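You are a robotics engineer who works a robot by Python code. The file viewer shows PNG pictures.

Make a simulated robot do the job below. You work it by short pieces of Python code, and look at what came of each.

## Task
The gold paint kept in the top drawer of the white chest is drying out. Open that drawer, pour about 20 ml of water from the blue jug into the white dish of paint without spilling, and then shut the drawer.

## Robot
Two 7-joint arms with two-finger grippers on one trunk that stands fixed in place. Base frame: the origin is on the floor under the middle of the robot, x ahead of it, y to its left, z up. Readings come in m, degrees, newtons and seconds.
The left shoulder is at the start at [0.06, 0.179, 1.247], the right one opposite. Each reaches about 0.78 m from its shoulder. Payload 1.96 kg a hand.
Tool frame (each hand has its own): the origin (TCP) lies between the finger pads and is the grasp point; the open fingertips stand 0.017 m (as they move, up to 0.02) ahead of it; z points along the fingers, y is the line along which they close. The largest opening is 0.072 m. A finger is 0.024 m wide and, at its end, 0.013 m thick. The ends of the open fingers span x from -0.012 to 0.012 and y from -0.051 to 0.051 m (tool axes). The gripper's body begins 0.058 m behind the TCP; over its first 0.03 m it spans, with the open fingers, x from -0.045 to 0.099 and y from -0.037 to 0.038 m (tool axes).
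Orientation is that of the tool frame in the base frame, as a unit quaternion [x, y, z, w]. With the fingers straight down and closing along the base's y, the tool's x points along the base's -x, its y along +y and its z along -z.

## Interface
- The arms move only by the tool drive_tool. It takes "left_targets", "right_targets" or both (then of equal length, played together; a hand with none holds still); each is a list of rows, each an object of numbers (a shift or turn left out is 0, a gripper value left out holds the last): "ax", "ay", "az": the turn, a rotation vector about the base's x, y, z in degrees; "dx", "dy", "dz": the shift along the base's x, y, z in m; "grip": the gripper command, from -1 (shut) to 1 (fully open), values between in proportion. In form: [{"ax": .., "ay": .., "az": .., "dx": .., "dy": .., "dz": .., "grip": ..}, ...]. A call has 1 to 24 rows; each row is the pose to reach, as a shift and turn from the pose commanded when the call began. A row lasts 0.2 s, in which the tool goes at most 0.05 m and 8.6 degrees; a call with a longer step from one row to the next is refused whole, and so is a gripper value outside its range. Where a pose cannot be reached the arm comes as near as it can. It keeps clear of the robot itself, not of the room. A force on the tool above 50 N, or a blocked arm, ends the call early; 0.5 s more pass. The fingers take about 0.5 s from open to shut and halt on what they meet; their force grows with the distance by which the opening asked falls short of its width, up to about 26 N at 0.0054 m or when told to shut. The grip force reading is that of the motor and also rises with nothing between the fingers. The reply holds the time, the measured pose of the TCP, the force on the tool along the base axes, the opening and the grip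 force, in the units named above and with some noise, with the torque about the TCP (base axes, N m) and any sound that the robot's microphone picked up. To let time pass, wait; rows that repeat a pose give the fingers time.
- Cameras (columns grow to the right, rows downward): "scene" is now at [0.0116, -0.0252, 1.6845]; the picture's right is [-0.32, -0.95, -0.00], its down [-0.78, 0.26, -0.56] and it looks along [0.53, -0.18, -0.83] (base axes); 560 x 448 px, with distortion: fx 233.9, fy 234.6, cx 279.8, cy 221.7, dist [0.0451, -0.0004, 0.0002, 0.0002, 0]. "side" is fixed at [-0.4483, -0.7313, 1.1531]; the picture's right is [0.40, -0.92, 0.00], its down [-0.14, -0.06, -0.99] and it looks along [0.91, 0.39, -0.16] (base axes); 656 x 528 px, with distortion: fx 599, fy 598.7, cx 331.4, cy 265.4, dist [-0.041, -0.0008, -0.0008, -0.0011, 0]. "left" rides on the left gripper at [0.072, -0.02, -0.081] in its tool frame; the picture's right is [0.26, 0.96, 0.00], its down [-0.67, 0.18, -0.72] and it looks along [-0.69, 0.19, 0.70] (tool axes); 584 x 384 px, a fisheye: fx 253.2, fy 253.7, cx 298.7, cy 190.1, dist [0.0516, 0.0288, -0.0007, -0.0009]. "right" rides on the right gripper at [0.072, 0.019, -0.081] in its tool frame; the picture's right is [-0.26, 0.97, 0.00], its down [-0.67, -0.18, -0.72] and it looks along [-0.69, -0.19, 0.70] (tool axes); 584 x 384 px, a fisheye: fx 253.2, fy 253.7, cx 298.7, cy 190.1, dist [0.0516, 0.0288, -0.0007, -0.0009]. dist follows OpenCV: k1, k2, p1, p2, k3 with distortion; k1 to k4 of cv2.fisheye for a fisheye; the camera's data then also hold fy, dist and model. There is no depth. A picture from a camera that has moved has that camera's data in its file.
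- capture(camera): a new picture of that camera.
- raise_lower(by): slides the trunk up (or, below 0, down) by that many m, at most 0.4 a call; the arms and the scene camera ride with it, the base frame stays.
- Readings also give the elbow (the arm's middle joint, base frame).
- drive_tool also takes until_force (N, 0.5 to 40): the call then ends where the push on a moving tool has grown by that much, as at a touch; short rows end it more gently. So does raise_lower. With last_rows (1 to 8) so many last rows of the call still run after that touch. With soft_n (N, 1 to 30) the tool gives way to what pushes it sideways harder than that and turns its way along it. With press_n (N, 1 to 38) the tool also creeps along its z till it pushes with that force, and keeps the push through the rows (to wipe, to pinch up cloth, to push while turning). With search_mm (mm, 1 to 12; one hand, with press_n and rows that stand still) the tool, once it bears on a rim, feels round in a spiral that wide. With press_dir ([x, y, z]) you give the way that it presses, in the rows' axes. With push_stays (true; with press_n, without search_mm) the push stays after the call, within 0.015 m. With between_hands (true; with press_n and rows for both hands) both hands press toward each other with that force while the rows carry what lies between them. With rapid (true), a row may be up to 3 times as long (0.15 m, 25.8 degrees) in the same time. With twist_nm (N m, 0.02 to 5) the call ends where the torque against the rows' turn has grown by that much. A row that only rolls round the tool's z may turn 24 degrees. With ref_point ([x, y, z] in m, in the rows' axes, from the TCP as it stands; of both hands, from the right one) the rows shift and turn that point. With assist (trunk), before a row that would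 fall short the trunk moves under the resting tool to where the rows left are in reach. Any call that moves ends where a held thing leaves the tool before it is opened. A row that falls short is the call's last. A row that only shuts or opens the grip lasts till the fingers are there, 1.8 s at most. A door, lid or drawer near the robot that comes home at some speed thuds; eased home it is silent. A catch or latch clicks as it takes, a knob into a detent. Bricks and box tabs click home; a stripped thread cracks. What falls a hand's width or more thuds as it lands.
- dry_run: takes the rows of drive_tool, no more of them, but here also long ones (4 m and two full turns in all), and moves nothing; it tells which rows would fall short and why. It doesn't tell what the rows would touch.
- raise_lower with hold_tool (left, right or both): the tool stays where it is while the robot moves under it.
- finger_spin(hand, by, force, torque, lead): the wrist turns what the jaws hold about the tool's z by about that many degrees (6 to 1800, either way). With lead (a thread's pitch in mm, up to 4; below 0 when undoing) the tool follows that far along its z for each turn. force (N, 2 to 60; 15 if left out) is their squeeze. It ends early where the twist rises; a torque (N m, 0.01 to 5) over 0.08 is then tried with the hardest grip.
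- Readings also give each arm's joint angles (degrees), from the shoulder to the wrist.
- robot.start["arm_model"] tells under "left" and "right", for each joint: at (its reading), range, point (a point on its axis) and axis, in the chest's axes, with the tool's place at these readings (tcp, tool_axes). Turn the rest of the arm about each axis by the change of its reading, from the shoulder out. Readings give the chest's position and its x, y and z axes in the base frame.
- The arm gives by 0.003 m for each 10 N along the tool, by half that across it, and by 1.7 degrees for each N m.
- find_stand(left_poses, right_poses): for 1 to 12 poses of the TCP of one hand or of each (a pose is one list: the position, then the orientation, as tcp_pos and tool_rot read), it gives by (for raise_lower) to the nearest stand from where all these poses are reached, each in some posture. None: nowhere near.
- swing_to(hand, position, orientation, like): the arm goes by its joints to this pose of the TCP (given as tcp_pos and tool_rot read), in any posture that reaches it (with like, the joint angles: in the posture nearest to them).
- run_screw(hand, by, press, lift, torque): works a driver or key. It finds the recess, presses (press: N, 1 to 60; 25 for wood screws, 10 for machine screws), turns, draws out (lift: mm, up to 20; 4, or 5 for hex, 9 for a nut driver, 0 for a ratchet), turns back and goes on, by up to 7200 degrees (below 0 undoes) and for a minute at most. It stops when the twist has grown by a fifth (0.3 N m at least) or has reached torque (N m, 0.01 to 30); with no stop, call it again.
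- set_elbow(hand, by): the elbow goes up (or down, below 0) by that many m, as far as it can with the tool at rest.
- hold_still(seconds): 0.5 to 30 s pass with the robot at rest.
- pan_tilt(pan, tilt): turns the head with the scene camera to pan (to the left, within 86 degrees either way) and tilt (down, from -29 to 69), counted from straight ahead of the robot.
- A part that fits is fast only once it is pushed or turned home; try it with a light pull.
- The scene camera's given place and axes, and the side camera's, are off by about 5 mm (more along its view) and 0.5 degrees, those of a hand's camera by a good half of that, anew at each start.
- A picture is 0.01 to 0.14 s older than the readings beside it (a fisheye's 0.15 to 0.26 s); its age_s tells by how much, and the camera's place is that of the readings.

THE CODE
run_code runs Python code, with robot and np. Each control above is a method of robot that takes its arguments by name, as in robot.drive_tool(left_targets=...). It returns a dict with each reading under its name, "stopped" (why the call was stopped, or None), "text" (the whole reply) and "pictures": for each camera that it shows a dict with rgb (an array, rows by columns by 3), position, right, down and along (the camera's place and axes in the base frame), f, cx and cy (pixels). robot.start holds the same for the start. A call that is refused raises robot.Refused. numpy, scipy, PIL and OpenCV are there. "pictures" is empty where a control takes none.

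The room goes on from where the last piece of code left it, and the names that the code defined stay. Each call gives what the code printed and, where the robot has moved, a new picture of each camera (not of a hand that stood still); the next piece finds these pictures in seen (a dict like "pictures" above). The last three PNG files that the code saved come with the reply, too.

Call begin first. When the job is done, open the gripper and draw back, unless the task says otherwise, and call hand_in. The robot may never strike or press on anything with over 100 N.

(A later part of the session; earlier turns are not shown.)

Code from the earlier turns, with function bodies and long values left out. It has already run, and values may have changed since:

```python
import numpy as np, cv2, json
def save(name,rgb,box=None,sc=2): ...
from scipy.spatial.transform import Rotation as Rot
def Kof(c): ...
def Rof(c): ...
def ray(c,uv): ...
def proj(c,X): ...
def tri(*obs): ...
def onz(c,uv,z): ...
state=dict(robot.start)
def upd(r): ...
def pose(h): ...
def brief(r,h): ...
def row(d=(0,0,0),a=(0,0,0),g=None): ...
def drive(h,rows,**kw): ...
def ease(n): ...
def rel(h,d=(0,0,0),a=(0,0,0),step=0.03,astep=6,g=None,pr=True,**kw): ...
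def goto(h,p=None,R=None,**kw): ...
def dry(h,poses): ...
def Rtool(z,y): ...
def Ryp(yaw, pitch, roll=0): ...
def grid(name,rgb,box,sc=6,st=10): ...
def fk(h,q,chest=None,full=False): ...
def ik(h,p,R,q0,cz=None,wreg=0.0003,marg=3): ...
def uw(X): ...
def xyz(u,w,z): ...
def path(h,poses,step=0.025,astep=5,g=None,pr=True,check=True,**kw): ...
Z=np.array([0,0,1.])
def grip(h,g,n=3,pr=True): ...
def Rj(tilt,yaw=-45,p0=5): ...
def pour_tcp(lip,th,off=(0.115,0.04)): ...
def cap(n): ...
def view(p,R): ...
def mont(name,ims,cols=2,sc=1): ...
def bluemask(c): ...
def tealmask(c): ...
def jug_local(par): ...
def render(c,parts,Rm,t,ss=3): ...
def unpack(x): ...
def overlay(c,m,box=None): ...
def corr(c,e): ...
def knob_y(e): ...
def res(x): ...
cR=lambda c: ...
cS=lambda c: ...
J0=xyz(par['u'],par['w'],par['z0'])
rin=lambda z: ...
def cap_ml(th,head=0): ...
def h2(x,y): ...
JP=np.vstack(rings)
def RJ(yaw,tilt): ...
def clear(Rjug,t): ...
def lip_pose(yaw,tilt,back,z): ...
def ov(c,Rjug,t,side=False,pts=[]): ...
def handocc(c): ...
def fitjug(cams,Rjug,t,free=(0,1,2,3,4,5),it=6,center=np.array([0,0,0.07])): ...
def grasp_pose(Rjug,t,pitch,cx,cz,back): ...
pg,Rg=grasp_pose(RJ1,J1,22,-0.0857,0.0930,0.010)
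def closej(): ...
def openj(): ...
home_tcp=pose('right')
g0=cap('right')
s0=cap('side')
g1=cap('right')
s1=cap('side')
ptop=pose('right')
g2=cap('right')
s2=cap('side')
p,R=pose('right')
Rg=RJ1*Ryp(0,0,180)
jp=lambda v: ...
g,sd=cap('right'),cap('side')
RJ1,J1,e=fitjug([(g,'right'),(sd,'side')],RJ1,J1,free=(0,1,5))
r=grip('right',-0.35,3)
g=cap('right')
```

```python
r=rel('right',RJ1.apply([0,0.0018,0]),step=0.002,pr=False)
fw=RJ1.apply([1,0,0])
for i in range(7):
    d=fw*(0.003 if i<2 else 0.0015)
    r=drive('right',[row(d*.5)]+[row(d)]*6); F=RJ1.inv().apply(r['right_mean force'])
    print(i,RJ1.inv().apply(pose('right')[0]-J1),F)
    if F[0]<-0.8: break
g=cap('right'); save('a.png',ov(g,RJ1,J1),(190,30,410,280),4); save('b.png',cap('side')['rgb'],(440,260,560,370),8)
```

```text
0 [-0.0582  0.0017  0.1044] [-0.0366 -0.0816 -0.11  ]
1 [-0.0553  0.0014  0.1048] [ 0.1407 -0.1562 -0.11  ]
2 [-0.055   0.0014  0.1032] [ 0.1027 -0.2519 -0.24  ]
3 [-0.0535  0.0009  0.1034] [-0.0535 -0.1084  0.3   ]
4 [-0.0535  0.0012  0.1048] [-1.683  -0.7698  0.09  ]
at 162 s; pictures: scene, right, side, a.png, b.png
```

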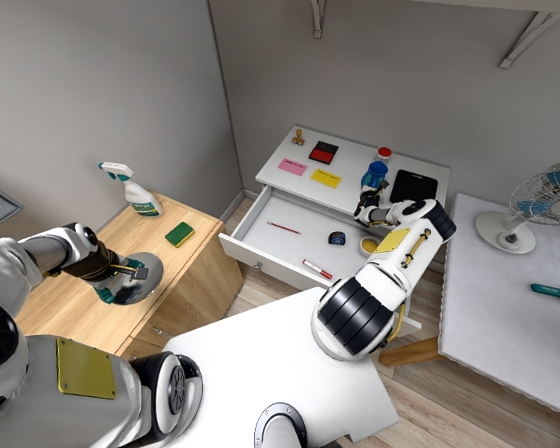

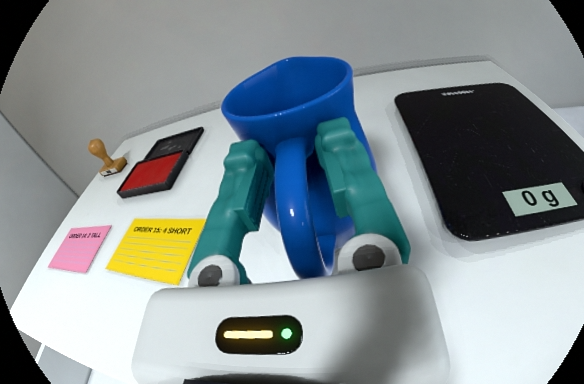

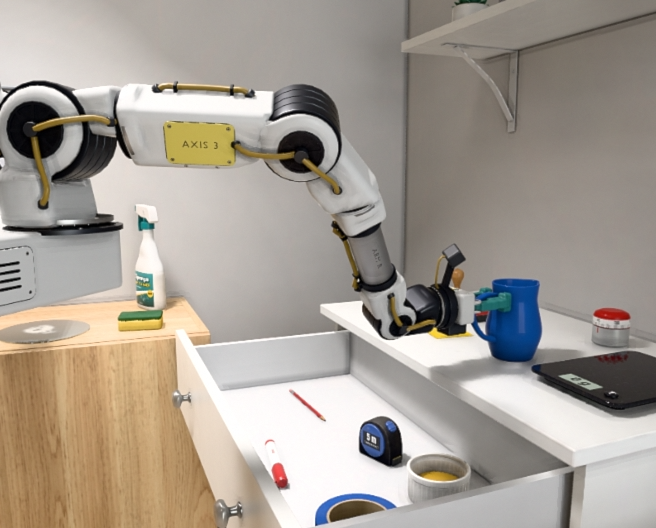

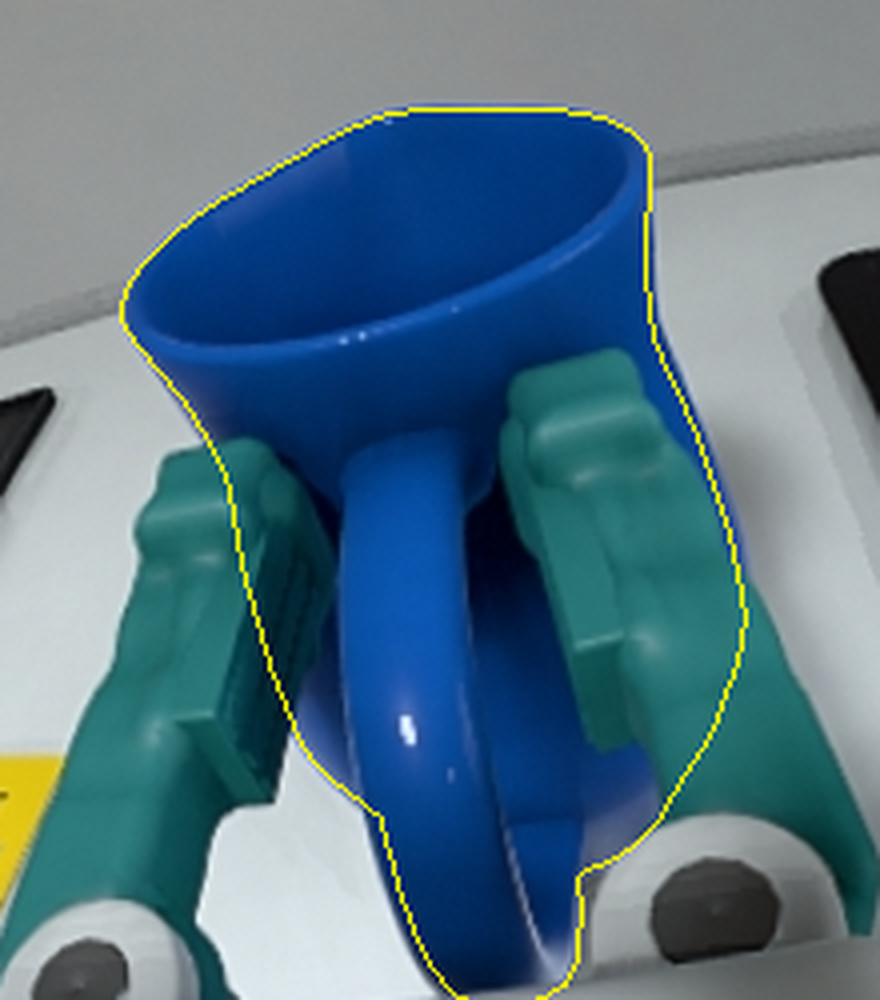

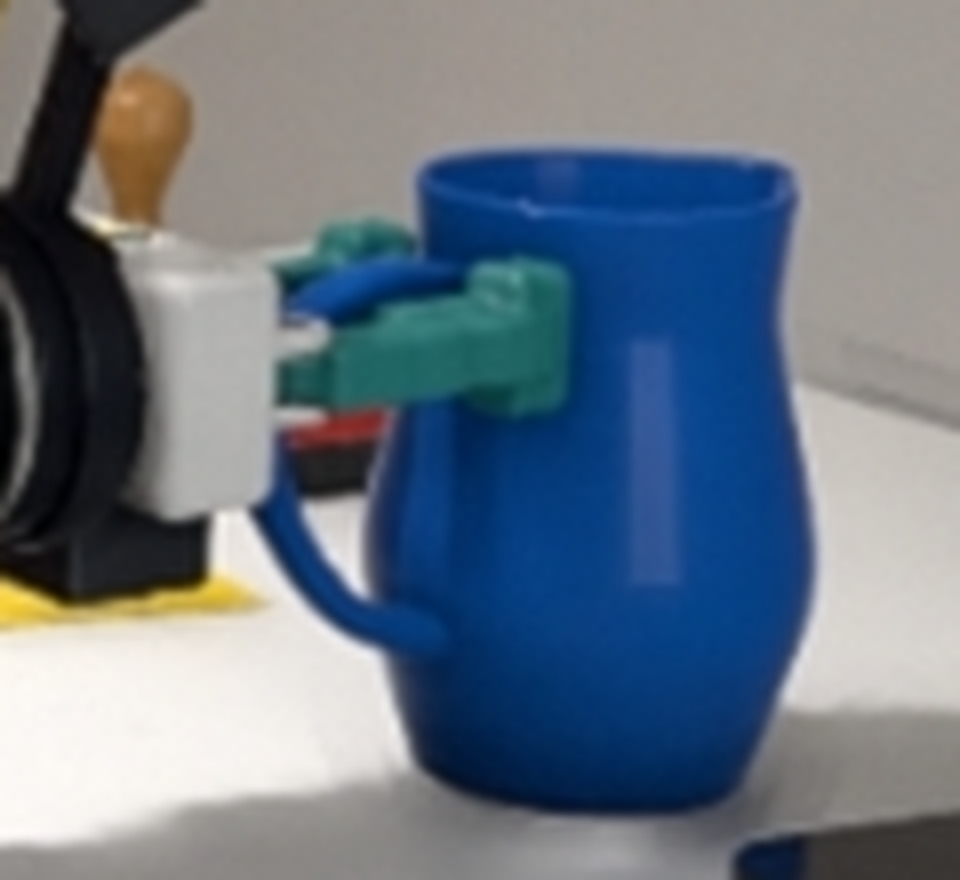

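```python
r=drive('right',[row(-fw*0.0005,g=g) for g in (-0.45,-0.55,-0.65,-0.8,-1,-1,-1)]); brief(r,'right')
r=drive('right',[row()]*5); print(RJ1.inv().apply(r['right_mean force']),r['right_width'],r['right_finger_force'])
home_tcp=pose('right'); g0=cap('right'); s0=cap('side')
for i in range(3):
    r=drive('right',[row(Z*0.001*k) for k in (1,2,3,3,3,3,3,3)]); print(RJ1.inv().apply(r['right_mean force']),RJ1.inv().apply(r['right_torque']),r['right_tcp_pos'],r['right_width'],r['right_finger_force'])
g1=cap('right'); s1=cap('side')
for g,sd,tp in [(g0,s0,home_tcp),(g1,s1,pose('right'))]:
    Rn,tn,e=fitjug([(g,'right'),(sd,'side')],RJ1,J1,it=8); print(Rn.as_euler('ZYX',degrees=True),uw(tn),e,'tcp in jug',Rn.inv().apply(tp[0]-tn))
mont('a.png',[g0['rgb'][:280,170:430],g1['rgb'][:280,170:430]],2,2.5)
mont('b.png',[s0['rgb'][240:380,440:580],s1['rgb'][240:380,440:580]],2,5)
```

```text
t 164.5 stop None p [ 0.513  -0.5933  0.9522] q [ 0.664 -0.246  0.663  0.244] F [-1.8 -0.8  1.4] T [ 0.   -0.05 -0.02] w 0.017 gf 21.8 
  j [ 67.7  83.4  31.5  80.1 -22.4 -61.8 157.7] el [ 0.1822 -0.4239  1.1999]
[-0.1273 -1.6288  2.67  ] 0.017 21.4
[ 0.4151 -0.1126 -3.62  ] [0.0197 0.0549 0.02  ] [0.5138, -0.5949, 0.9537] 0.017 21.9
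[ 0.4792 -0.1118 -3.52  ] [-0.0535  0.0338 -0.01  ] [0.5138, -0.5945, 0.9567] 0.017 21.3
[ 0.3729 -0.1083 -3.89  ] [-0.0683  0.0992 -0.01  ] [0.5142, -0.5961, 0.9595] 0.0169 21.3
[-40.9307   0.0171  -0.4899] [-0.0521  0.8361  0.8467] 115.16986522446372 tcp in jug [-0.0542 -0.0017  0.1055]
[-41.1633   6.081   -0.9739] [-0.0537  0.8259  0.8498] 187.31549207465864 tcp in jug [-0.0523 -0.0032  0.1047]
at 171 s; pictures: scene, right, side, a.png, b.png
```

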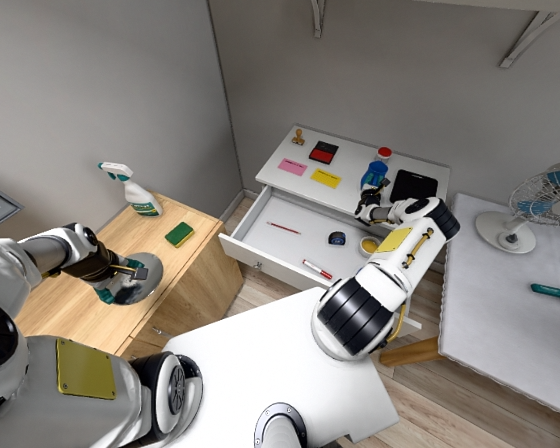

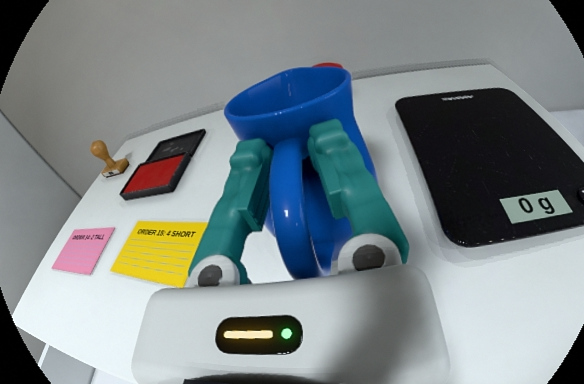

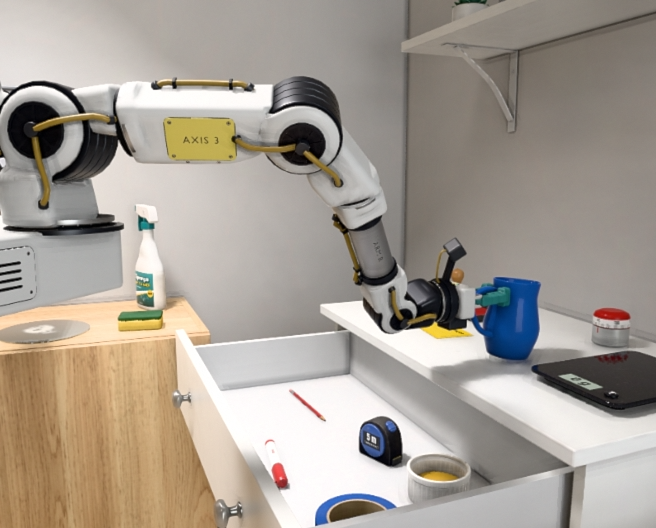

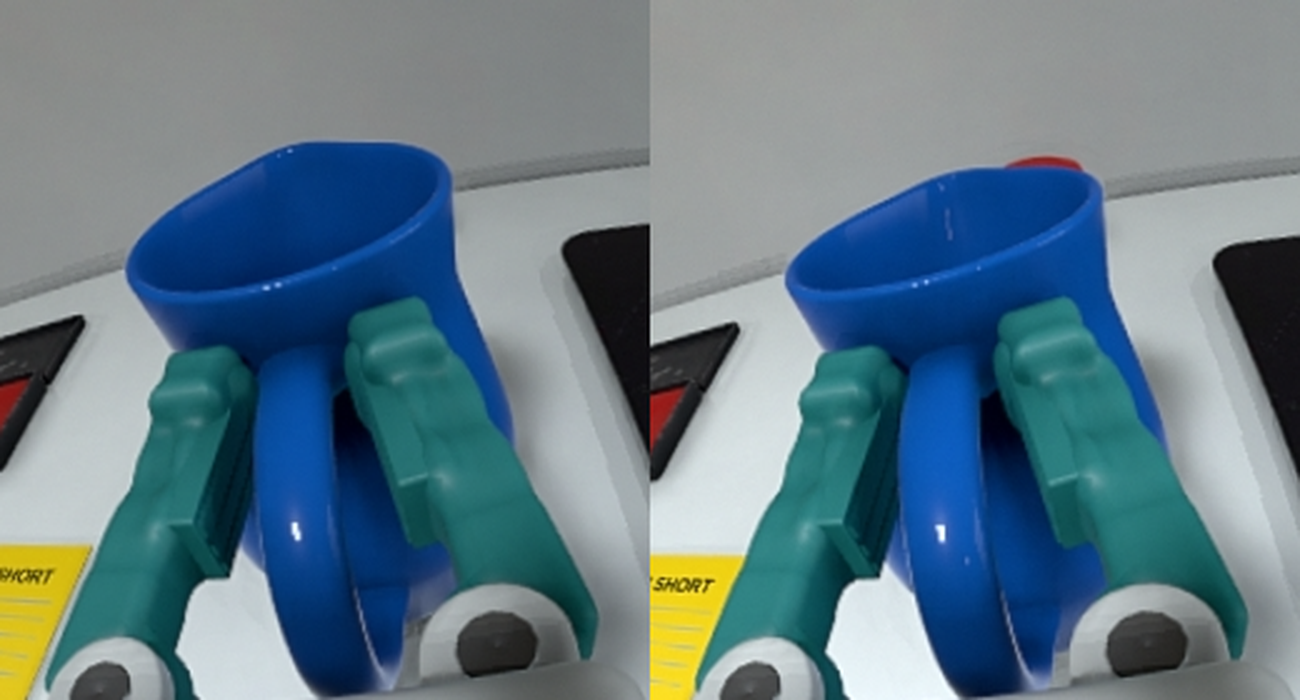

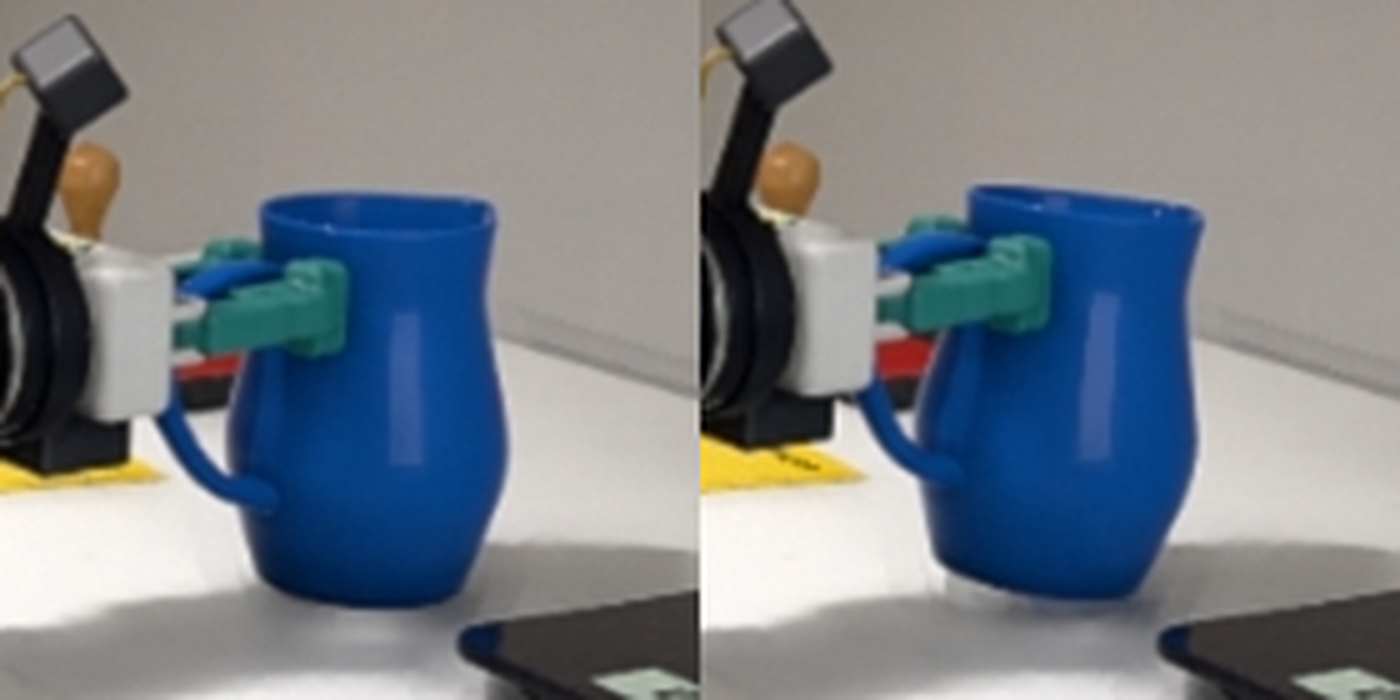

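```python
for i in range(4):
    r=drive('right',[row(Z*0.001*k) for k in (1,2,3,3,3,3,3,3)]); print(RJ1.inv().apply(r['right_mean force']),RJ1.inv().apply(r['right_torque']),r['right_tcp_pos'],r['right_width'],r['right_finger_force'])
    if r['stopped'] or r['right_width']<0.012: break
g1=cap('right'); s1=cap('side'); tp=pose('right')
Rn,tn,e=fitjug([(g1,'right'),(s1,'side')],Rn,tn,it=12); print(Rn.as_euler('ZYX',degrees=True),uw(tn),e,'tcp in jug',Rn.inv().apply(tp[0]-tn),'lowest',(Rn.apply(JP)+tn)[:,2].min())
mont('a.png',[g0['rgb'][:280,170:430],g1['rgb'][:280,170:430]],2,2.5)
mont('b.png',[s0['rgb'][240:380,440:580],s1['rgb'][240:380,440:580]],2,5)
```

```text
[ 0.3757  0.2041 -4.05  ] [0.0317 0.1034 0.01  ] [0.5148, -0.5946, 0.9618] 0.0169 21.0
[ 0.0282 -0.1449 -4.05  ] [-0.0007  0.064   0.01  ] [0.5156, -0.594, 0.9655] 0.0169 20.5
[ 0.2308  0.318  -4.14  ] [ 0.0035  0.1062 -0.01  ] [0.5146, -0.5955, 0.9681] 0.0162 20.2
[ 0.3004  0.0908 -4.77  ] [ 0.0204  0.133  -0.01  ] [0.514, -0.5941, 0.9703] 0.0162 19.8
[-40.7096  19.3762  -0.1559] [-0.0541  0.8014  0.8577] 57.479135681027564 tcp in jug [-0.0544 -0.0014  0.1003] lowest 0.8480934657290328
at 178 s; pictures: scene, right, side, a.png, b.png
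```

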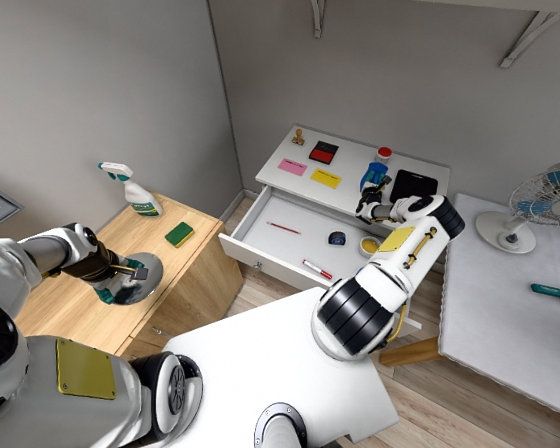

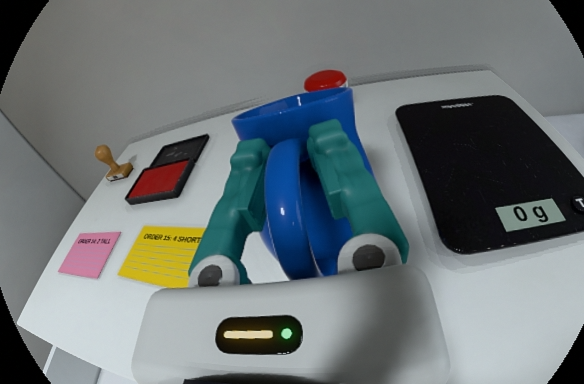

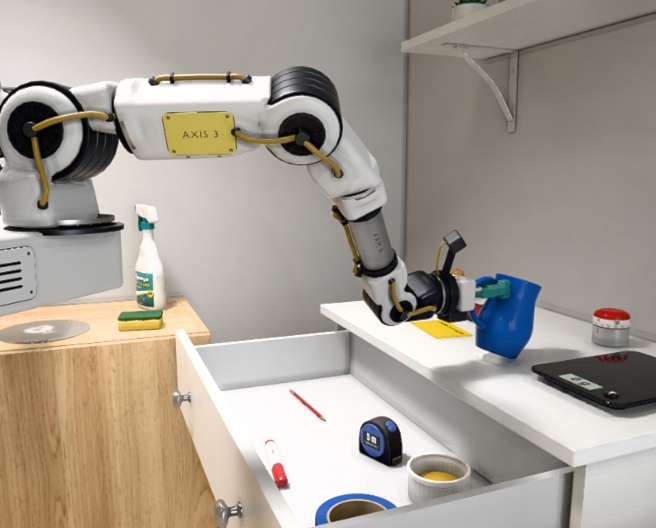

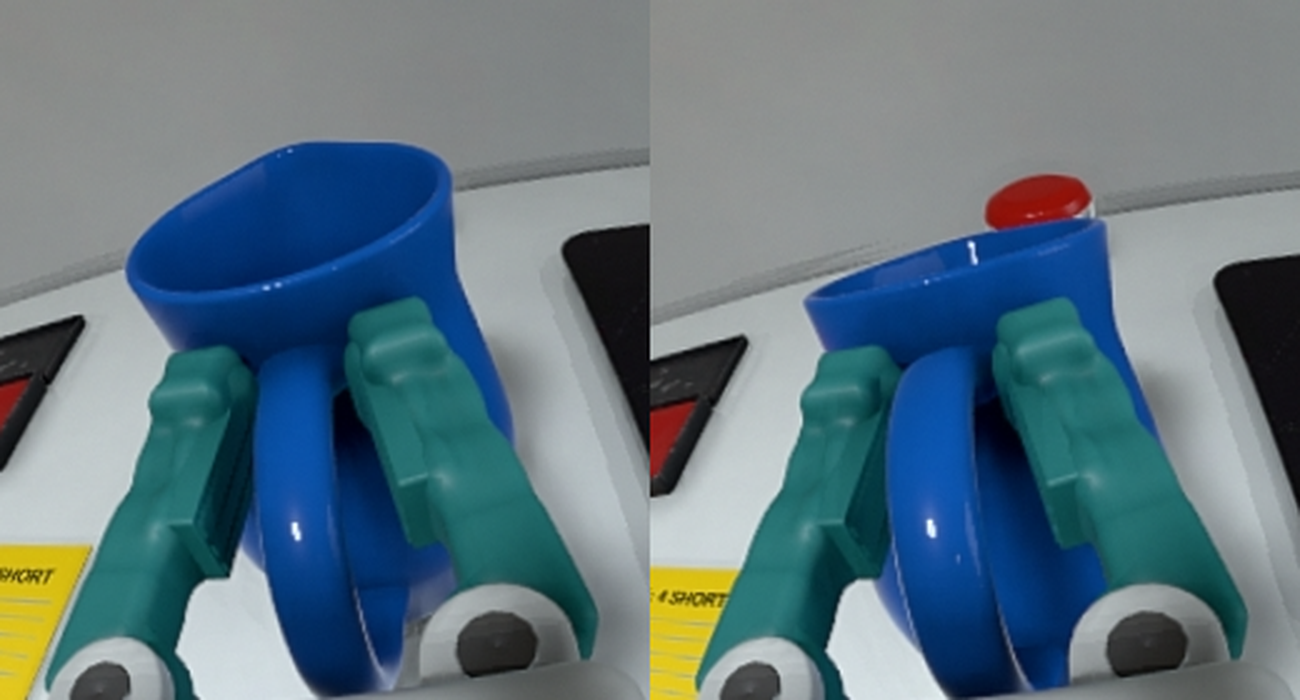

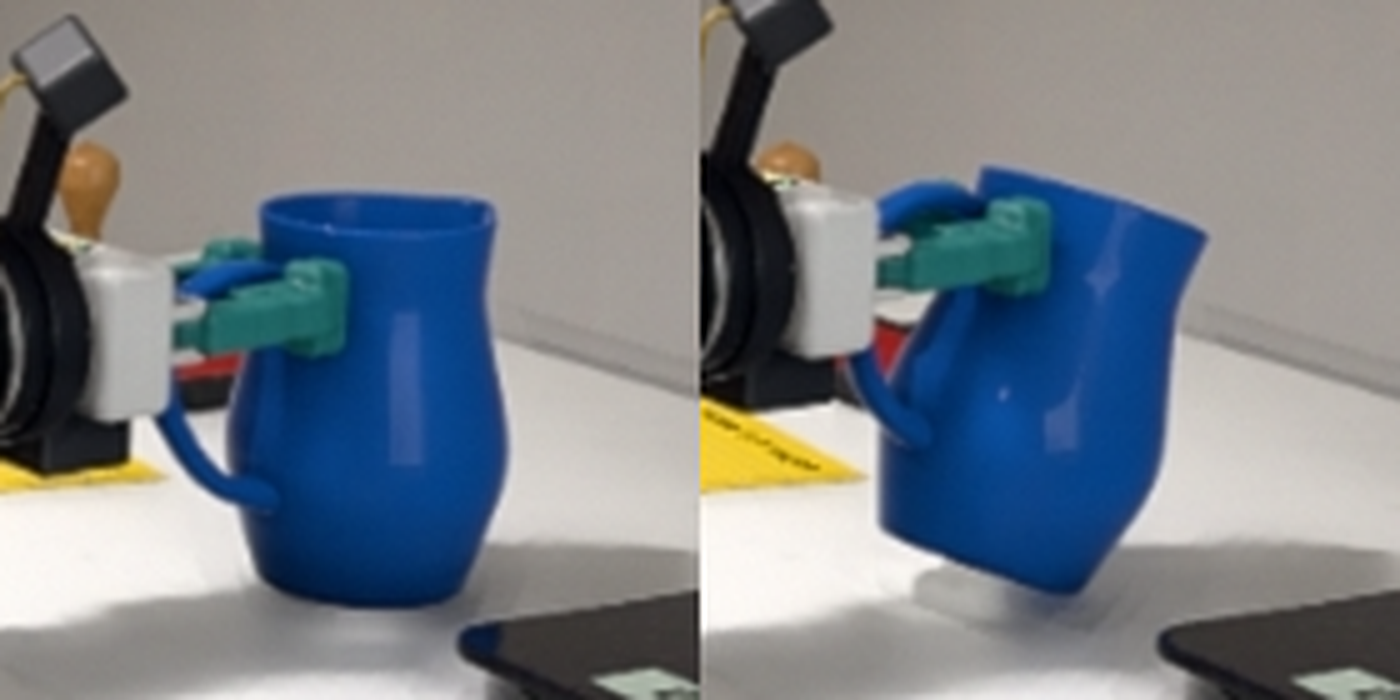

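```python
p,R=pose('right'); Pp=p+R.apply([0,0,0.018]); Pj=Rn.inv().apply(Pp-tn); Ej=np.array([0.029,0,0]); E=tn+Rn.apply(Ej); print(Pj,uw(E))
yw,tl,_=Rn.as_euler('ZYX',degrees=True)
rows=[row(E-Z*(E[2]-0.847)*k+RJ(yw,tl*(1-k)).apply(Pj-Ej)-Pp) for k in ease(24)]
r=drive('right',rows,until_force=14); brief(r,'right')
r=drive('right',[row()]*5); print(RJ1.inv().apply(r['right_mean force']),r['right_width'],r['right_finger_force'])
g1=cap('right'); s1=cap('side'); tp=pose('right')
Rn,tn,e=fitjug([(g1,'right'),(s1,'side')],RJ(yw,0),E-RJ(yw,0).apply(Ej),it=8); print(Rn.as_euler('ZYX',degrees=True),uw(tn),e,'tcp in jug',Rn.inv().apply(tp[0]-tn))
```

```text
[-0.0374 -0.0014  0.1062] [-0.0521  0.8287  0.848 ]
t 182.6 stop None p [ 0.4848 -0.5695  0.9554] q [ 0.664 -0.246  0.663  0.244] F [-0.5  0.6 -1.5] T [ 0.01 -0.03  0.03] w 0.016 gf 20.2 
  j [ 71.5  79.7  31.2  91.8 -22.8 -68.2 155.9] el [ 0.1609 -0.4308  1.2167]
[-0.738  -0.4876 -0.98  ] 0.016 19.7
[-41.0765   2.0351  -0.4506] [-0.0555  0.7982  0.849 ] 129.53013111191166 tcp in jug [-0.0566 -0.0013  0.1045]
at 184 s; pictures: scene, right, side
```

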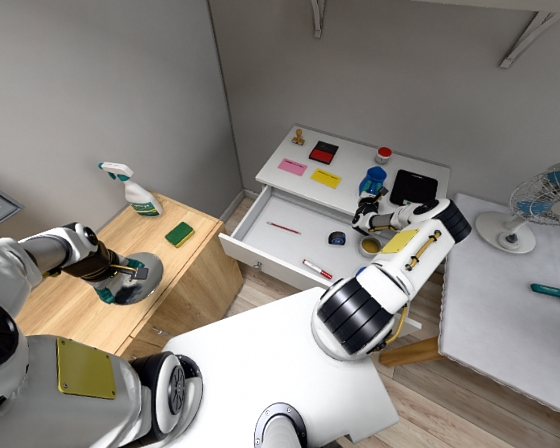

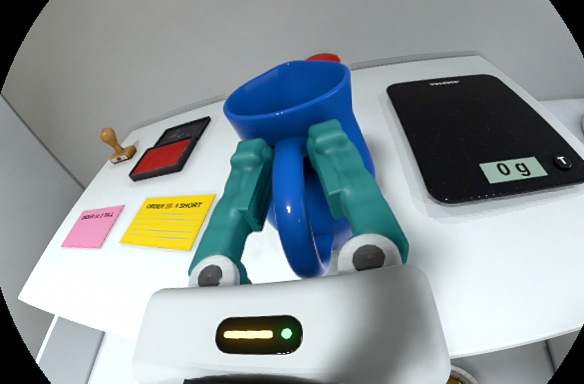

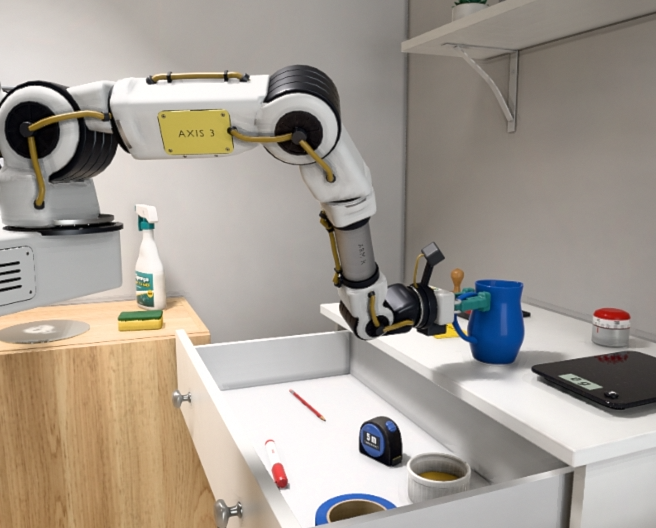

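```python
r=drive('right',[row((-Z*0.001-fw*0.002)*k) for k in (.5,1,1,1,1,1)]); print(RJ1.inv().apply(r['right_mean force']))
pa=pose('right')[0]; tot=0
for i in range(6):
    r=drive('right',[row(-Z*0.001)]*6); tot+=0.001; F=RJ1.inv().apply(r['right_mean force']); print(i,F,RJ1.inv().apply(pose('right')[0]-pa),r['right_width'],r['right_finger_force'])
    if F[2]>10: break
for i in range(2):
    r=upd(robot.hold_still(seconds=2)); print(RJ1.inv().apply(r['right_mean force']),r['right_width'],r['right_finger_force'])
for i in range(6):
    F=RJ1.inv().apply(r['right_mean force'])
    if F[2]<2.5: break
    r=drive('right',[row(Z*0.0007)]*5); print(RJ1.inv().apply(r['right_mean force']))
```

```text
[-1.0096 -0.361  -0.94  ]
0 [-0.9309  0.0006 -0.41  ] [0.0002 0.001  0.0001] 0.016 19.1
1 [-1.6098  0.104   0.47  ] [-0.0004  0.001  -0.0004] 0.016 19.0
2 [-1.3228  0.5586  3.06  ] [-0.0017  0.0011 -0.0019] 0.016 19.1
3 [-0.6966  0.4249  5.48  ] [-0.0017  0.0011 -0.0019] 0.016 19.0
4 [-2.2712  0.3123  7.1   ] [-0.0017  0.0011 -0.002 ] 0.016 19.7
5 [-2.1502 -0.1831  9.83  ] [-0.0017  0.0011 -0.002 ] 0.016 19.0
[-2.2142 -0.0416  9.55  ] 0.016 19.4
[-2.0939  0.0956  9.39  ] 0.016 19.4
[-0.812   0.5502  7.68  ]
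[-0.7634  0.3961  7.39  ]
[-2.407   0.0203  4.92  ]
[-2.5224  0.4297  3.06  ]
[-2.699  0.156  2.94 ]
[-0.9731  0.8576  1.19  ]
at 203 s; pictures: scene, right, side
```

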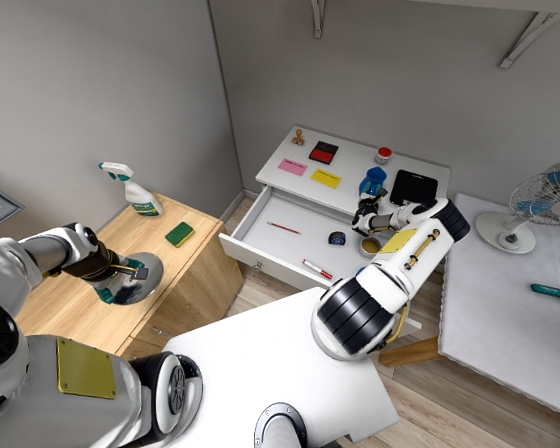

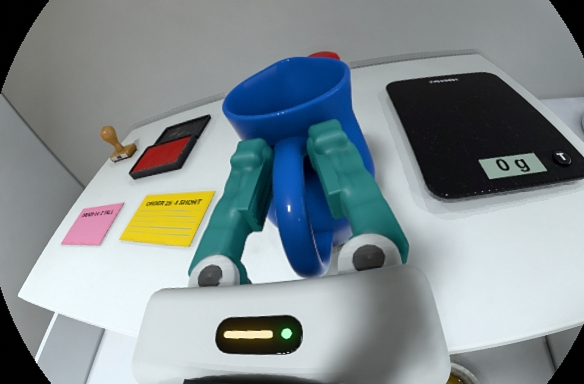

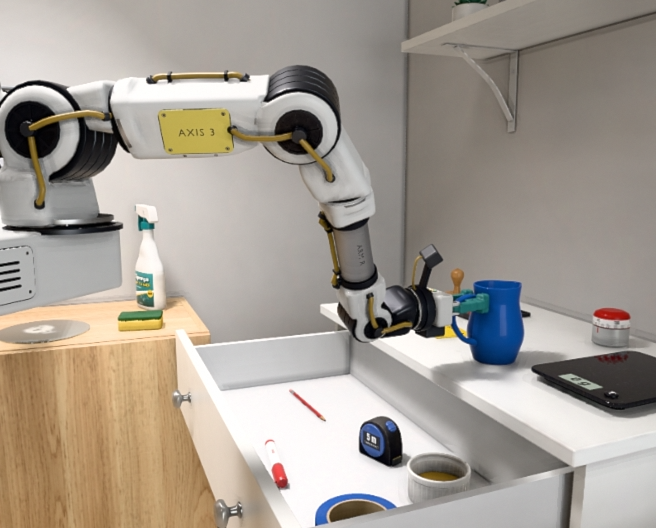

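```python
openj()
r=rel('right',-fw*0.055,step=0.01)
robot.hold_still(seconds=0.5); g,sd=cap('right'),cap('side')
RJ1,J1,e=fitjug([(g,'right'),(sd,'side')],RJ(-41,0),xyz(-0.055,0.798,J0[2]),free=(0,1,5)); print(RJ1.as_euler('ZYX',degrees=True),uw(J1),e)
def hook(Rjug,t,side=1,ang=25,c=(-0.060,0.076),out=0.0,pitch=0):
    a=np.radians(ang); z=np.array([0,-side,0.]); x=np.array([np.cos(a),0,np.sin(a)])
    Rl=Rot.from_rotvec([side*np.radians(pitch),0,0])*Rot.from_matrix(np.array([x,np.cross(z,x),z]).T)
    return t+Rjug.apply(np.array([c[0],0,c[1]])-Rl.apply([0,0,out])),Rjug*Rl
def chain(side,ypick,yscale,ypour,cz,q0):
    L=[('pre',hook(RJ(ypick,0),J1,side,out=0.05)),('pick',hook(RJ(ypick,0),J1,side)),('scale',hook(RJ(yscale,0),xyz(-0.215,0.885,0.866),side)),
       ('over',hook(RJ(ypour,0),xyz(-0.13,0.58,0.89),side))]+[('t%d'%th,hook(*lip_pose(ypour,th,0.015,z),side)) for th,z in [(25,0.86),(42,0.81),(52,0.80)]]+[('home',hook(RJ(-40+side*20,0),J0,side))]
    q=q0; print('side',side,cz,q0)
    for nm,(p,R) in L:
        q,ep,ea=ik('right',p,R,q,cz); print('   ',nm,q.round(),round(ep,4),round(ea,1),uw(fk('right',q,[0,0,cz],True)[2][5]).round(3))
for cz in (1.08,1.15):
    chain(1,10,25,-45,cz,[30,80,0,70,40,-70,60])
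    chain(-1,-90,-125,-72,cz,[50,80,0,70,-40,-70,-60])
```

```text
t 205.8 stop None p [ 0.4838 -0.5684  0.9522] q [ 0.662 -0.246  0.665  0.243] F [0.1 0.1 0.2] T [ 0.   -0.01  0.  ] w 0.0396 gf 0.0 
  j [ 70.7  79.9  30.2  91.6 -22.6 -69.  156.8] el [ 0.1664 -0.4291  1.216 ]
t 207.8 stop None p [ 0.4407 -0.5323  0.9533] q [ 0.662 -0.247  0.665  0.243] F [0.2 0.6 0.7] T [0.01 0.01 0.  ] w 0.0396 gf 0.0 
  j [ 74.7  76.9  28.9 104.9 -24.3 -77.8 154.9] el [ 0.145  -0.4374  1.2295]
[-37.9501   0.       0.    ] [-0.0544  0.7991  0.847 ] 59.227281381130766
side 1 1.08 [30, 80, 0, 70, 40, -70, 60]
    pre [ 37.  60.  10.  95.  48. -79.  90.] 0.0 0.0 [0.032 0.568 0.923]
    pick [ 40.  64.   8.  85.  46. -72.  87.] 0.0 0.0 [0.004 0.609 0.923]
    scale [ 58.  76.  -0.  54.  10. -40. 107.] 0.0 0.0 [-0.208  0.686  0.942]
    over [  43.   50.   22.  109.  100. -111.   96.] 0.0 0.0 [0.058 0.518 0.966]
    t25 [  43.   69.   18.  102.   97. -108.   82.] 0.0 0.0 [0.039 0.502 0.859]
    t42 [  42.   72.   18.   99.   96. -108.   65.] 0.0 0.0 [0.039 0.507 0.844]
    t52 [  43.   71.   18.   99.   95. -108.   53.] 0.0 0.0 [0.039 0.515 0.853]
    home [ 29.  98.  10.  14.  77. -83.  47.] 0.0042 1.1 [0.087 0.706 0.925]
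side -1 1.08 [50, 80, 0, 70, -40, -70, -60]
    pre [ 47.  62. -13.  91. -53. -82. -86.] 0.0 0.0 [-0.181  0.587  0.923]
    pick [ 45.  65. -11.  82. -50. -76. -83.] 0.0 0.0 [-0.145  0.622  0.923]
    scale [ 52.  76.  -9.  55. -27. -46. -87.] 0.0 0.0 [-0.189  0.688  0.942]
    over [  62.   45.  -18.  121.  -89. -103.  -99.] 0.0 0.0 [-0.271  0.44   0.966]
    t25 [  64.   65.  -13.  112.  -87. -102.  -86.] 0.0 0.0 [-0.256  0.431  0.859]
    t42 [  64.   69.  -13.  108.  -86. -102.  -69.] 0.0 0.0 [-0.258  0.436  0.844]
    t52 [  65.   67.  -13.  108.  -86. -101.  -57.] 0.0 0.0 [-0.262  0.443  0.853]
    home [ 56.  98. -19.  14. -70. -87. -46.] 0.0125 3.4 [-0.215  0.718  0.929]
side 1 1.15 [30, 80, 0, 70, 40, -70, 60]
    pre [ 37.  73.  10.  85.  46. -82.  93.] 0.0 0.0 [0.032 0.568 0.923]
    pick [ 40.  77.   8.  75.  44. -74.  90.] 0.0 0.0 [0.004 0.609 0.923]
    scale [ 57.  91.  -5.  38.  13. -39. 109.] 0.0 0.0 [-0.208  0.686  0.942]
    over [  42.   64.   21.  102.   97. -111.  102.] 0.0 0.0 [0.058 0.518 0.966]
    t25 [  41.   83.   17.   90.   94. -107.   84.] 0.0 0.0 [0.039 0.502 0.859]
    t42 [  41.   86.   17.   86.   93. -107.   66.] 0.0 0.0 [0.039 0.507 0.844]
    t52 [  41.   85.   17.   86.   93. -107.   55.] 0.0 0.0 [0.039 0.515 0.853]
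    home [ 29. 105.   9.  14.  76. -80.  53.] 0.0162 4.3 [0.08  0.687 0.934]
side -1 1.15 [50, 80, 0, 70, -40, -70, -60]
    pre [ 47.  75. -13.  81. -50. -84. -89.] 0.0 0.0 [-0.181  0.587  0.923]
    pick [ 45.  78. -11.  72. -47. -77. -86.] 0.0 0.0 [-0.145  0.622  0.923]
    scale [ 54.  90.  -6.  40. -27. -46. -89.] 0.0 0.0 [-0.189  0.688  0.942]
    over [  61.   60.  -18.  114.  -86. -105. -106.] 0.0 0.0 [-0.271  0.44   0.966]
    t25 [  63.   80.  -13.  100.  -83. -103.  -88.] 0.0 0.0 [-0.256  0.431  0.859]
    t42 [  64.   83.  -12.   96.  -83. -102.  -70.] 0.0 0.0 [-0.258  0.436  0.844]
    t52 [  65.   82.  -12.   96.  -84. -102.  -59.] 0.0 0.0 [-0.262  0.443  0.853]
    home [ 55. 105. -27.  14. -61. -85. -52.] 0.0241 6.4 [-0.209  0.7    0.939]
at 208 s; pictures: scene, right, side
```

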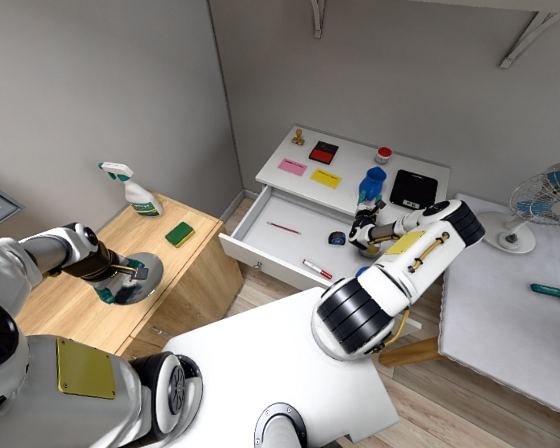

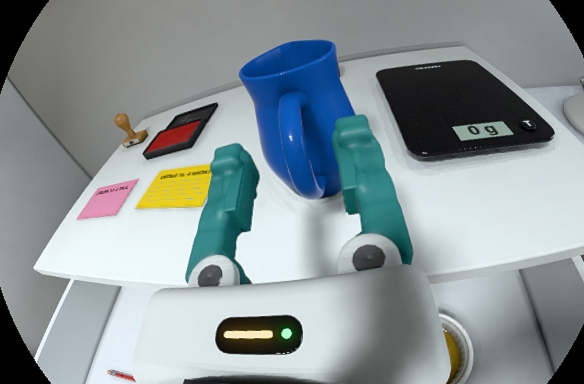

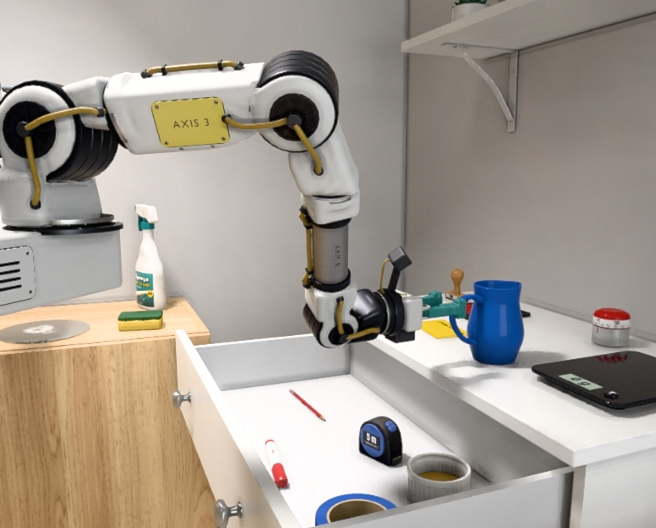

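```python
y0=-39.5
pg,Rg=grasp_pose(RJ(y0,0),J1,20,-0.0865,0.088,0.004)
arc=[grasp_pose(RJ(y,0),J1,20,-0.0865,0.088,0.004) for y in np.linspace(y0,14,12)[1:]]
r=dry('right',[(pg-Rg.apply([0,0,0.025]),Rg),(pg,Rg)]+arc)
if 'every row' in r['text']:
    r=path('right',[(pg-Rg.apply([0,0,0.025]),Rg)],step=0.01,astep=4)
    r=goto('right',pg,Rg,step=0.006,until_force=2.5)
    r=grip('right',-0.45,4)
    save('a.png',cap('right')['rgb'],(170,0,430,280),3)
    r=path('right',arc[:4],step=0.004,astep=1.5,until_force=4)
```

```text
every row is in reach
t 210.0 stop None p [ 0.439  -0.5312  0.9445] q [ 0.773 -0.277  0.537  0.196] F [ 0.6  0.1 -0.3] T [-0.01  0.02  0.02] w 0.0396 gf 0.2 
  j [ 75.5  65.7  31.  111.  -10.3 -55.4 151.5] el [ 0.1458 -0.4253  1.2845]
  uw [-0.0652  0.686   0.9445]
t 211.6 stop None p [ 0.4555 -0.5473  0.9356] q [ 0.771 -0.274  0.541  0.194] F [-0.6  0.3  0. ] T [-0.03 -0.01 -0.02] w 0.0396 gf 0.0 
  j [ 73.9  69.1  30.9 104.4 -11.5 -52.6 151.9] el [ 0.1478 -0.4255  1.2677]
t 212.8 stop None p [ 0.4553 -0.5472  0.936 ] q [ 0.771 -0.274  0.541  0.194] F [ 0.2 -0.4  0.2] T [-0.01 -0.03  0.03] w 0.0195 gf 0.0 
  j [ 74.   69.   30.9 104.5 -11.4 -52.5 151.9] el [ 0.1515 -0.4227  1.2666]
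t 216.8 stop stopped in row 16 (right hand): the force on the tool changed by as much as was asked; the commanded pose now lies on the row's line, as far along as the tool got p [ 0.4427 -0.5714  0.9369] q [ 0.805 -0.151  0.564  0.102] F [ 0.3 -0.5 -0.7] T [ 0.01  0.02 -0.01] w 0.0195 gf 0.0 
  j [ 99.8  83.8  50.5  97.3 -49.9 -23.8 150. ] el [ 0.0399 -0.4498  1.2015]
  uw [-0.091   0.7171  0.9369]
at 217 s; pictures: scene, right, side, a.png
```

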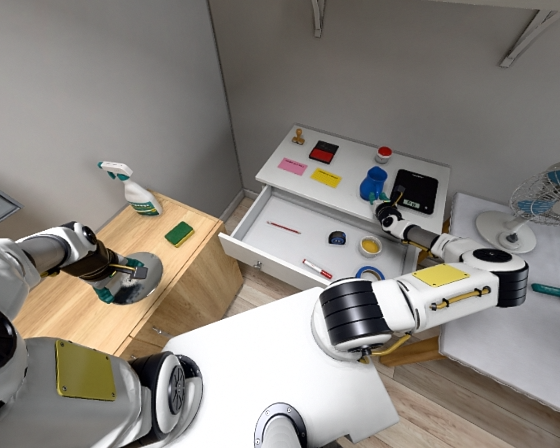

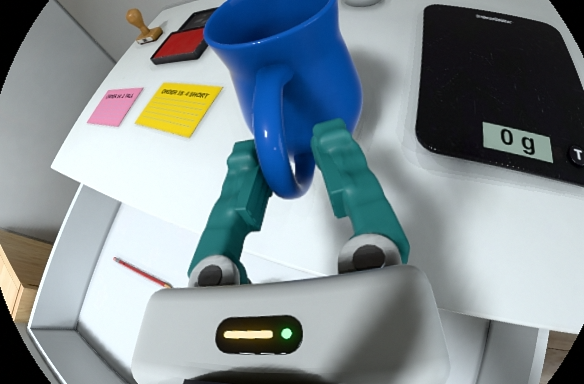

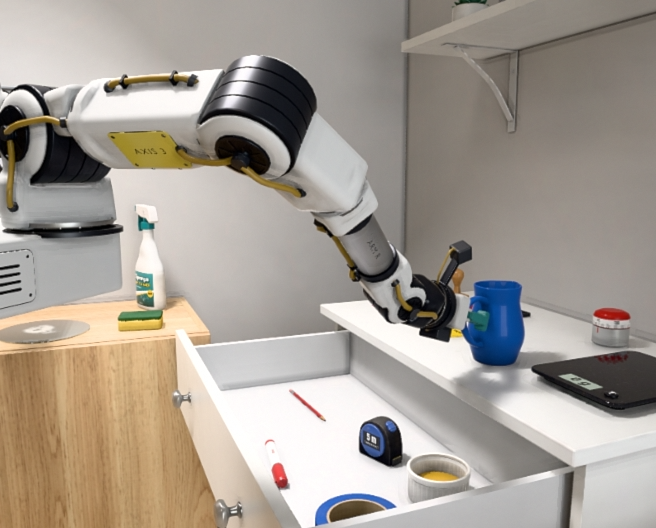

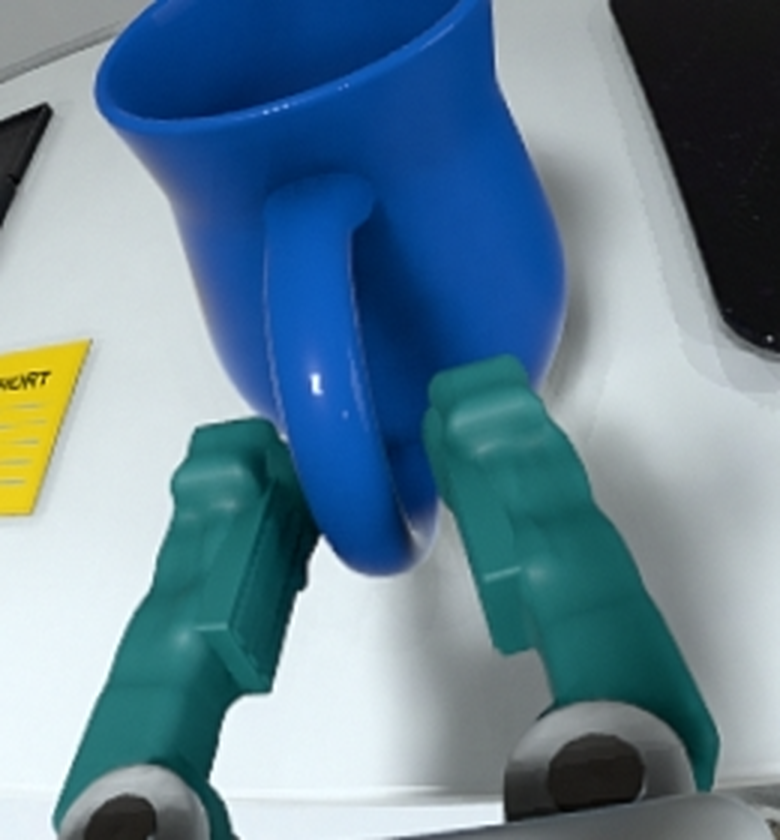

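```python
g,sd=cap('right'),cap('side')
Rn,tn,e=fitjug([(g,'right'),(sd,'side')],RJ(-23,0),J1,free=(0,1,5)); print(Rn.as_euler('ZYX',degrees=True),uw(tn),e)
r=path('right',arc[3:7],step=0.003,astep=1.0,until_force=5)
if not r['stopped']: r=path('right',arc[7:],step=0.003,astep=1.0,until_force=5)
g,sd=cap('right'),cap('side')
yh=np.degrees(np.arctan2(*pose('right')[1].apply([0,0,1])[[1,0]]))
Rn,tn,e=fitjug([(g,'right'),(sd,'side')],RJ(yh-2,0),tn,free=(0,1,5)); print(yh,Rn.as_euler('ZYX',degrees=True),uw(tn),e)
```

```text
[-27.7004   0.       0.    ] [-0.0566  0.7968  0.847 ] 118.90544977343544
t 220.8 stop None p [ 0.4366 -0.5931  0.936 ] q [ 0.819 -0.039  0.572  0.027] F [0.4 0.9 0.2] T [0.   0.01 0.  ] w 0.0195 gf 0.4 
  j [112.8 122.3  88.4  81.9 -66.4  26.9 119.1] el [ 0.0037 -0.4016  1.0508]
  uw [-0.1107  0.7281  0.936 ]
t 225.7 stop None p [ 0.4396 -0.6252  0.9365] q [ 0.812  0.103  0.57  -0.068] F [-0.2  0.5 -0.8] T [ 0.01 -0.01  0.  ] w 0.0195 gf 0.0 
  j [ 90.4 101.6  66.5  44.6   1.   54.6  72.8] el [ 0.0873 -0.4386  1.1281]
  uw [-0.1312  0.7529  0.9365]
14.032339498482871 [6.2562 0.     0.    ] [-0.0655  0.7956  0.847 ] 1574.0039579531408
at 226 s; pictures: scene, right, side
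```

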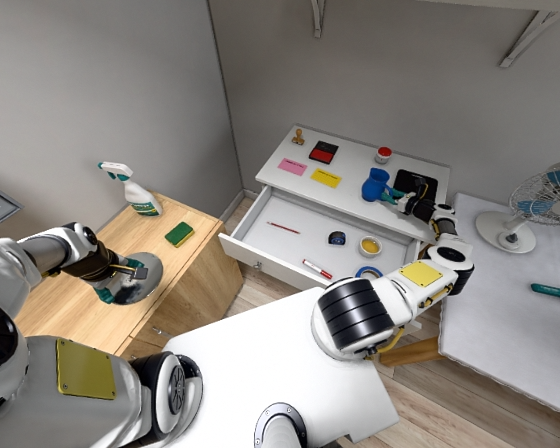

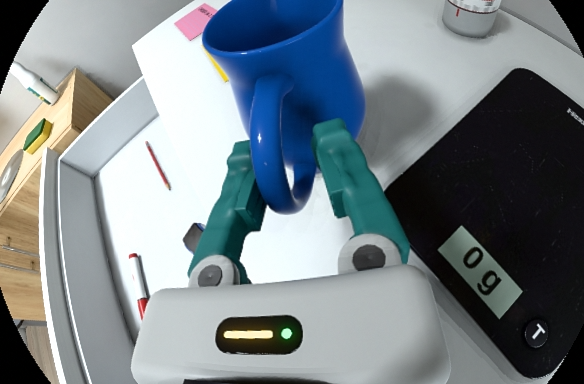

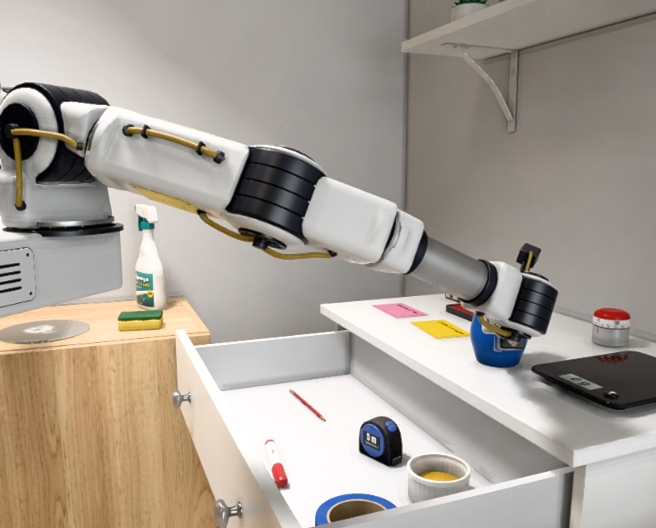

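```python
r=grip('right',0.2,4)
p,R=pose('right')
r=path('right',[(p+Z*0.06-R.apply([0,0,0.005]),R)],step=0.01,until_force=5)
r=upd(robot.raise_lower(by=0.07)); brief(r,'right')
robot.hold_still(seconds=0.5); g,sd=cap('right'),cap('side')
RJ1,J1,e=fitjug([(g,'right'),(sd,'side')],RJ(8,0),xyz(-0.057,0.797,0.847),free=(0,1,5),it=10); print(RJ1.as_euler('ZYX',degrees=True),uw(J1),e)
mont('a.png',[ov(g,RJ1,J1)[:250,170:430],ov(sd,RJ1,J1,side=True)[200:450,380:640]],2,2.5)
cz=state['chest position'][2]
ph_,Rh_=hook(RJ1,J1,1,out=0.07); ph_=ph_+Z*0.13
q0=np.array(state['right_joint angles']); qt,ep,ea=ik('right',ph_,Rh_,[37,70,10,90,46,-80,90]); print(cz,qt,ep,ea)
for t in np.linspace(0,1,9):
    p,Rm,pts=fk('right',q0+(qt-q0)*t,full=True); print(uw(p),uw(pts[5]))
```

```text
t 227.1 stop None p [ 0.4411 -0.6263  0.9359] q [ 0.812  0.102  0.57  -0.068] F [ 1.  -0.5 -0.4] T [-0.01  0.01  0.02] w 0.0437 gf 0.1 
  j [ 90.  101.8  66.5  44.1   1.   54.7  72.9] el [ 0.0911 -0.443   1.129 ]
t 230.1 stop None p [ 0.4351 -0.6282  0.9983] q [ 0.813  0.102  0.569 -0.068] F [-0.4 -0.4  0.6] T [ 0.    0.   -0.02] w 0.0437 gf 0.1 
  j [95.7 92.6 66.1 56.   2.4 51.5 78. ] el [ 0.0624 -0.4483  1.1694]
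  uw [-0.1365  0.7519  0.9983]
t 231.6 stop None p [ 0.4363 -0.627   1.0665] q [ 0.812  0.102  0.57  -0.068] F [0.1 0.3 0.1] T [-0.05  0.01 -0.01] w 0.0437 gf 0.1 
  j [96.  93.7 68.1 55.8 -0.5 51.6 79.3] el [ 0.0627 -0.4496  1.2374]
[6.0257 0.     0.    ] [-0.0659  0.7962  0.847 ] 102.27503378041641
1.2662 [ 36.1956  70.0656  12.0482  89.4985  50.7579 -85.6341  91.6944] 1.06285103497144e-08 5.734486365370032e-06
[-0.1351  0.7515  1.071 ] [-0.2866  0.6604  1.1351]
[-0.0806  0.7781  1.0419] [-0.2137  0.6724  1.1224]
[-0.0396  0.7905  1.0103] [-0.1475  0.6714  1.1079]
[-0.0155  0.7914  0.9808] [-0.0904  0.6603  1.093 ]
[-0.0089  0.7838  0.9598] [-0.0435  0.6425  1.0789]
[-0.0174  0.7705  0.9535] [-0.0072  0.6209  1.0669]
[-0.0353  0.7532  0.9665] [0.0195 0.5984 1.0581]
[-0.055   0.7317  1.0005] [0.0379 0.5769 1.0532]
[-0.0685  0.704   1.053 ] [0.0497 0.5578 1.053 ]
at 232 s; pictures: scene, right, left, side, a.png
```

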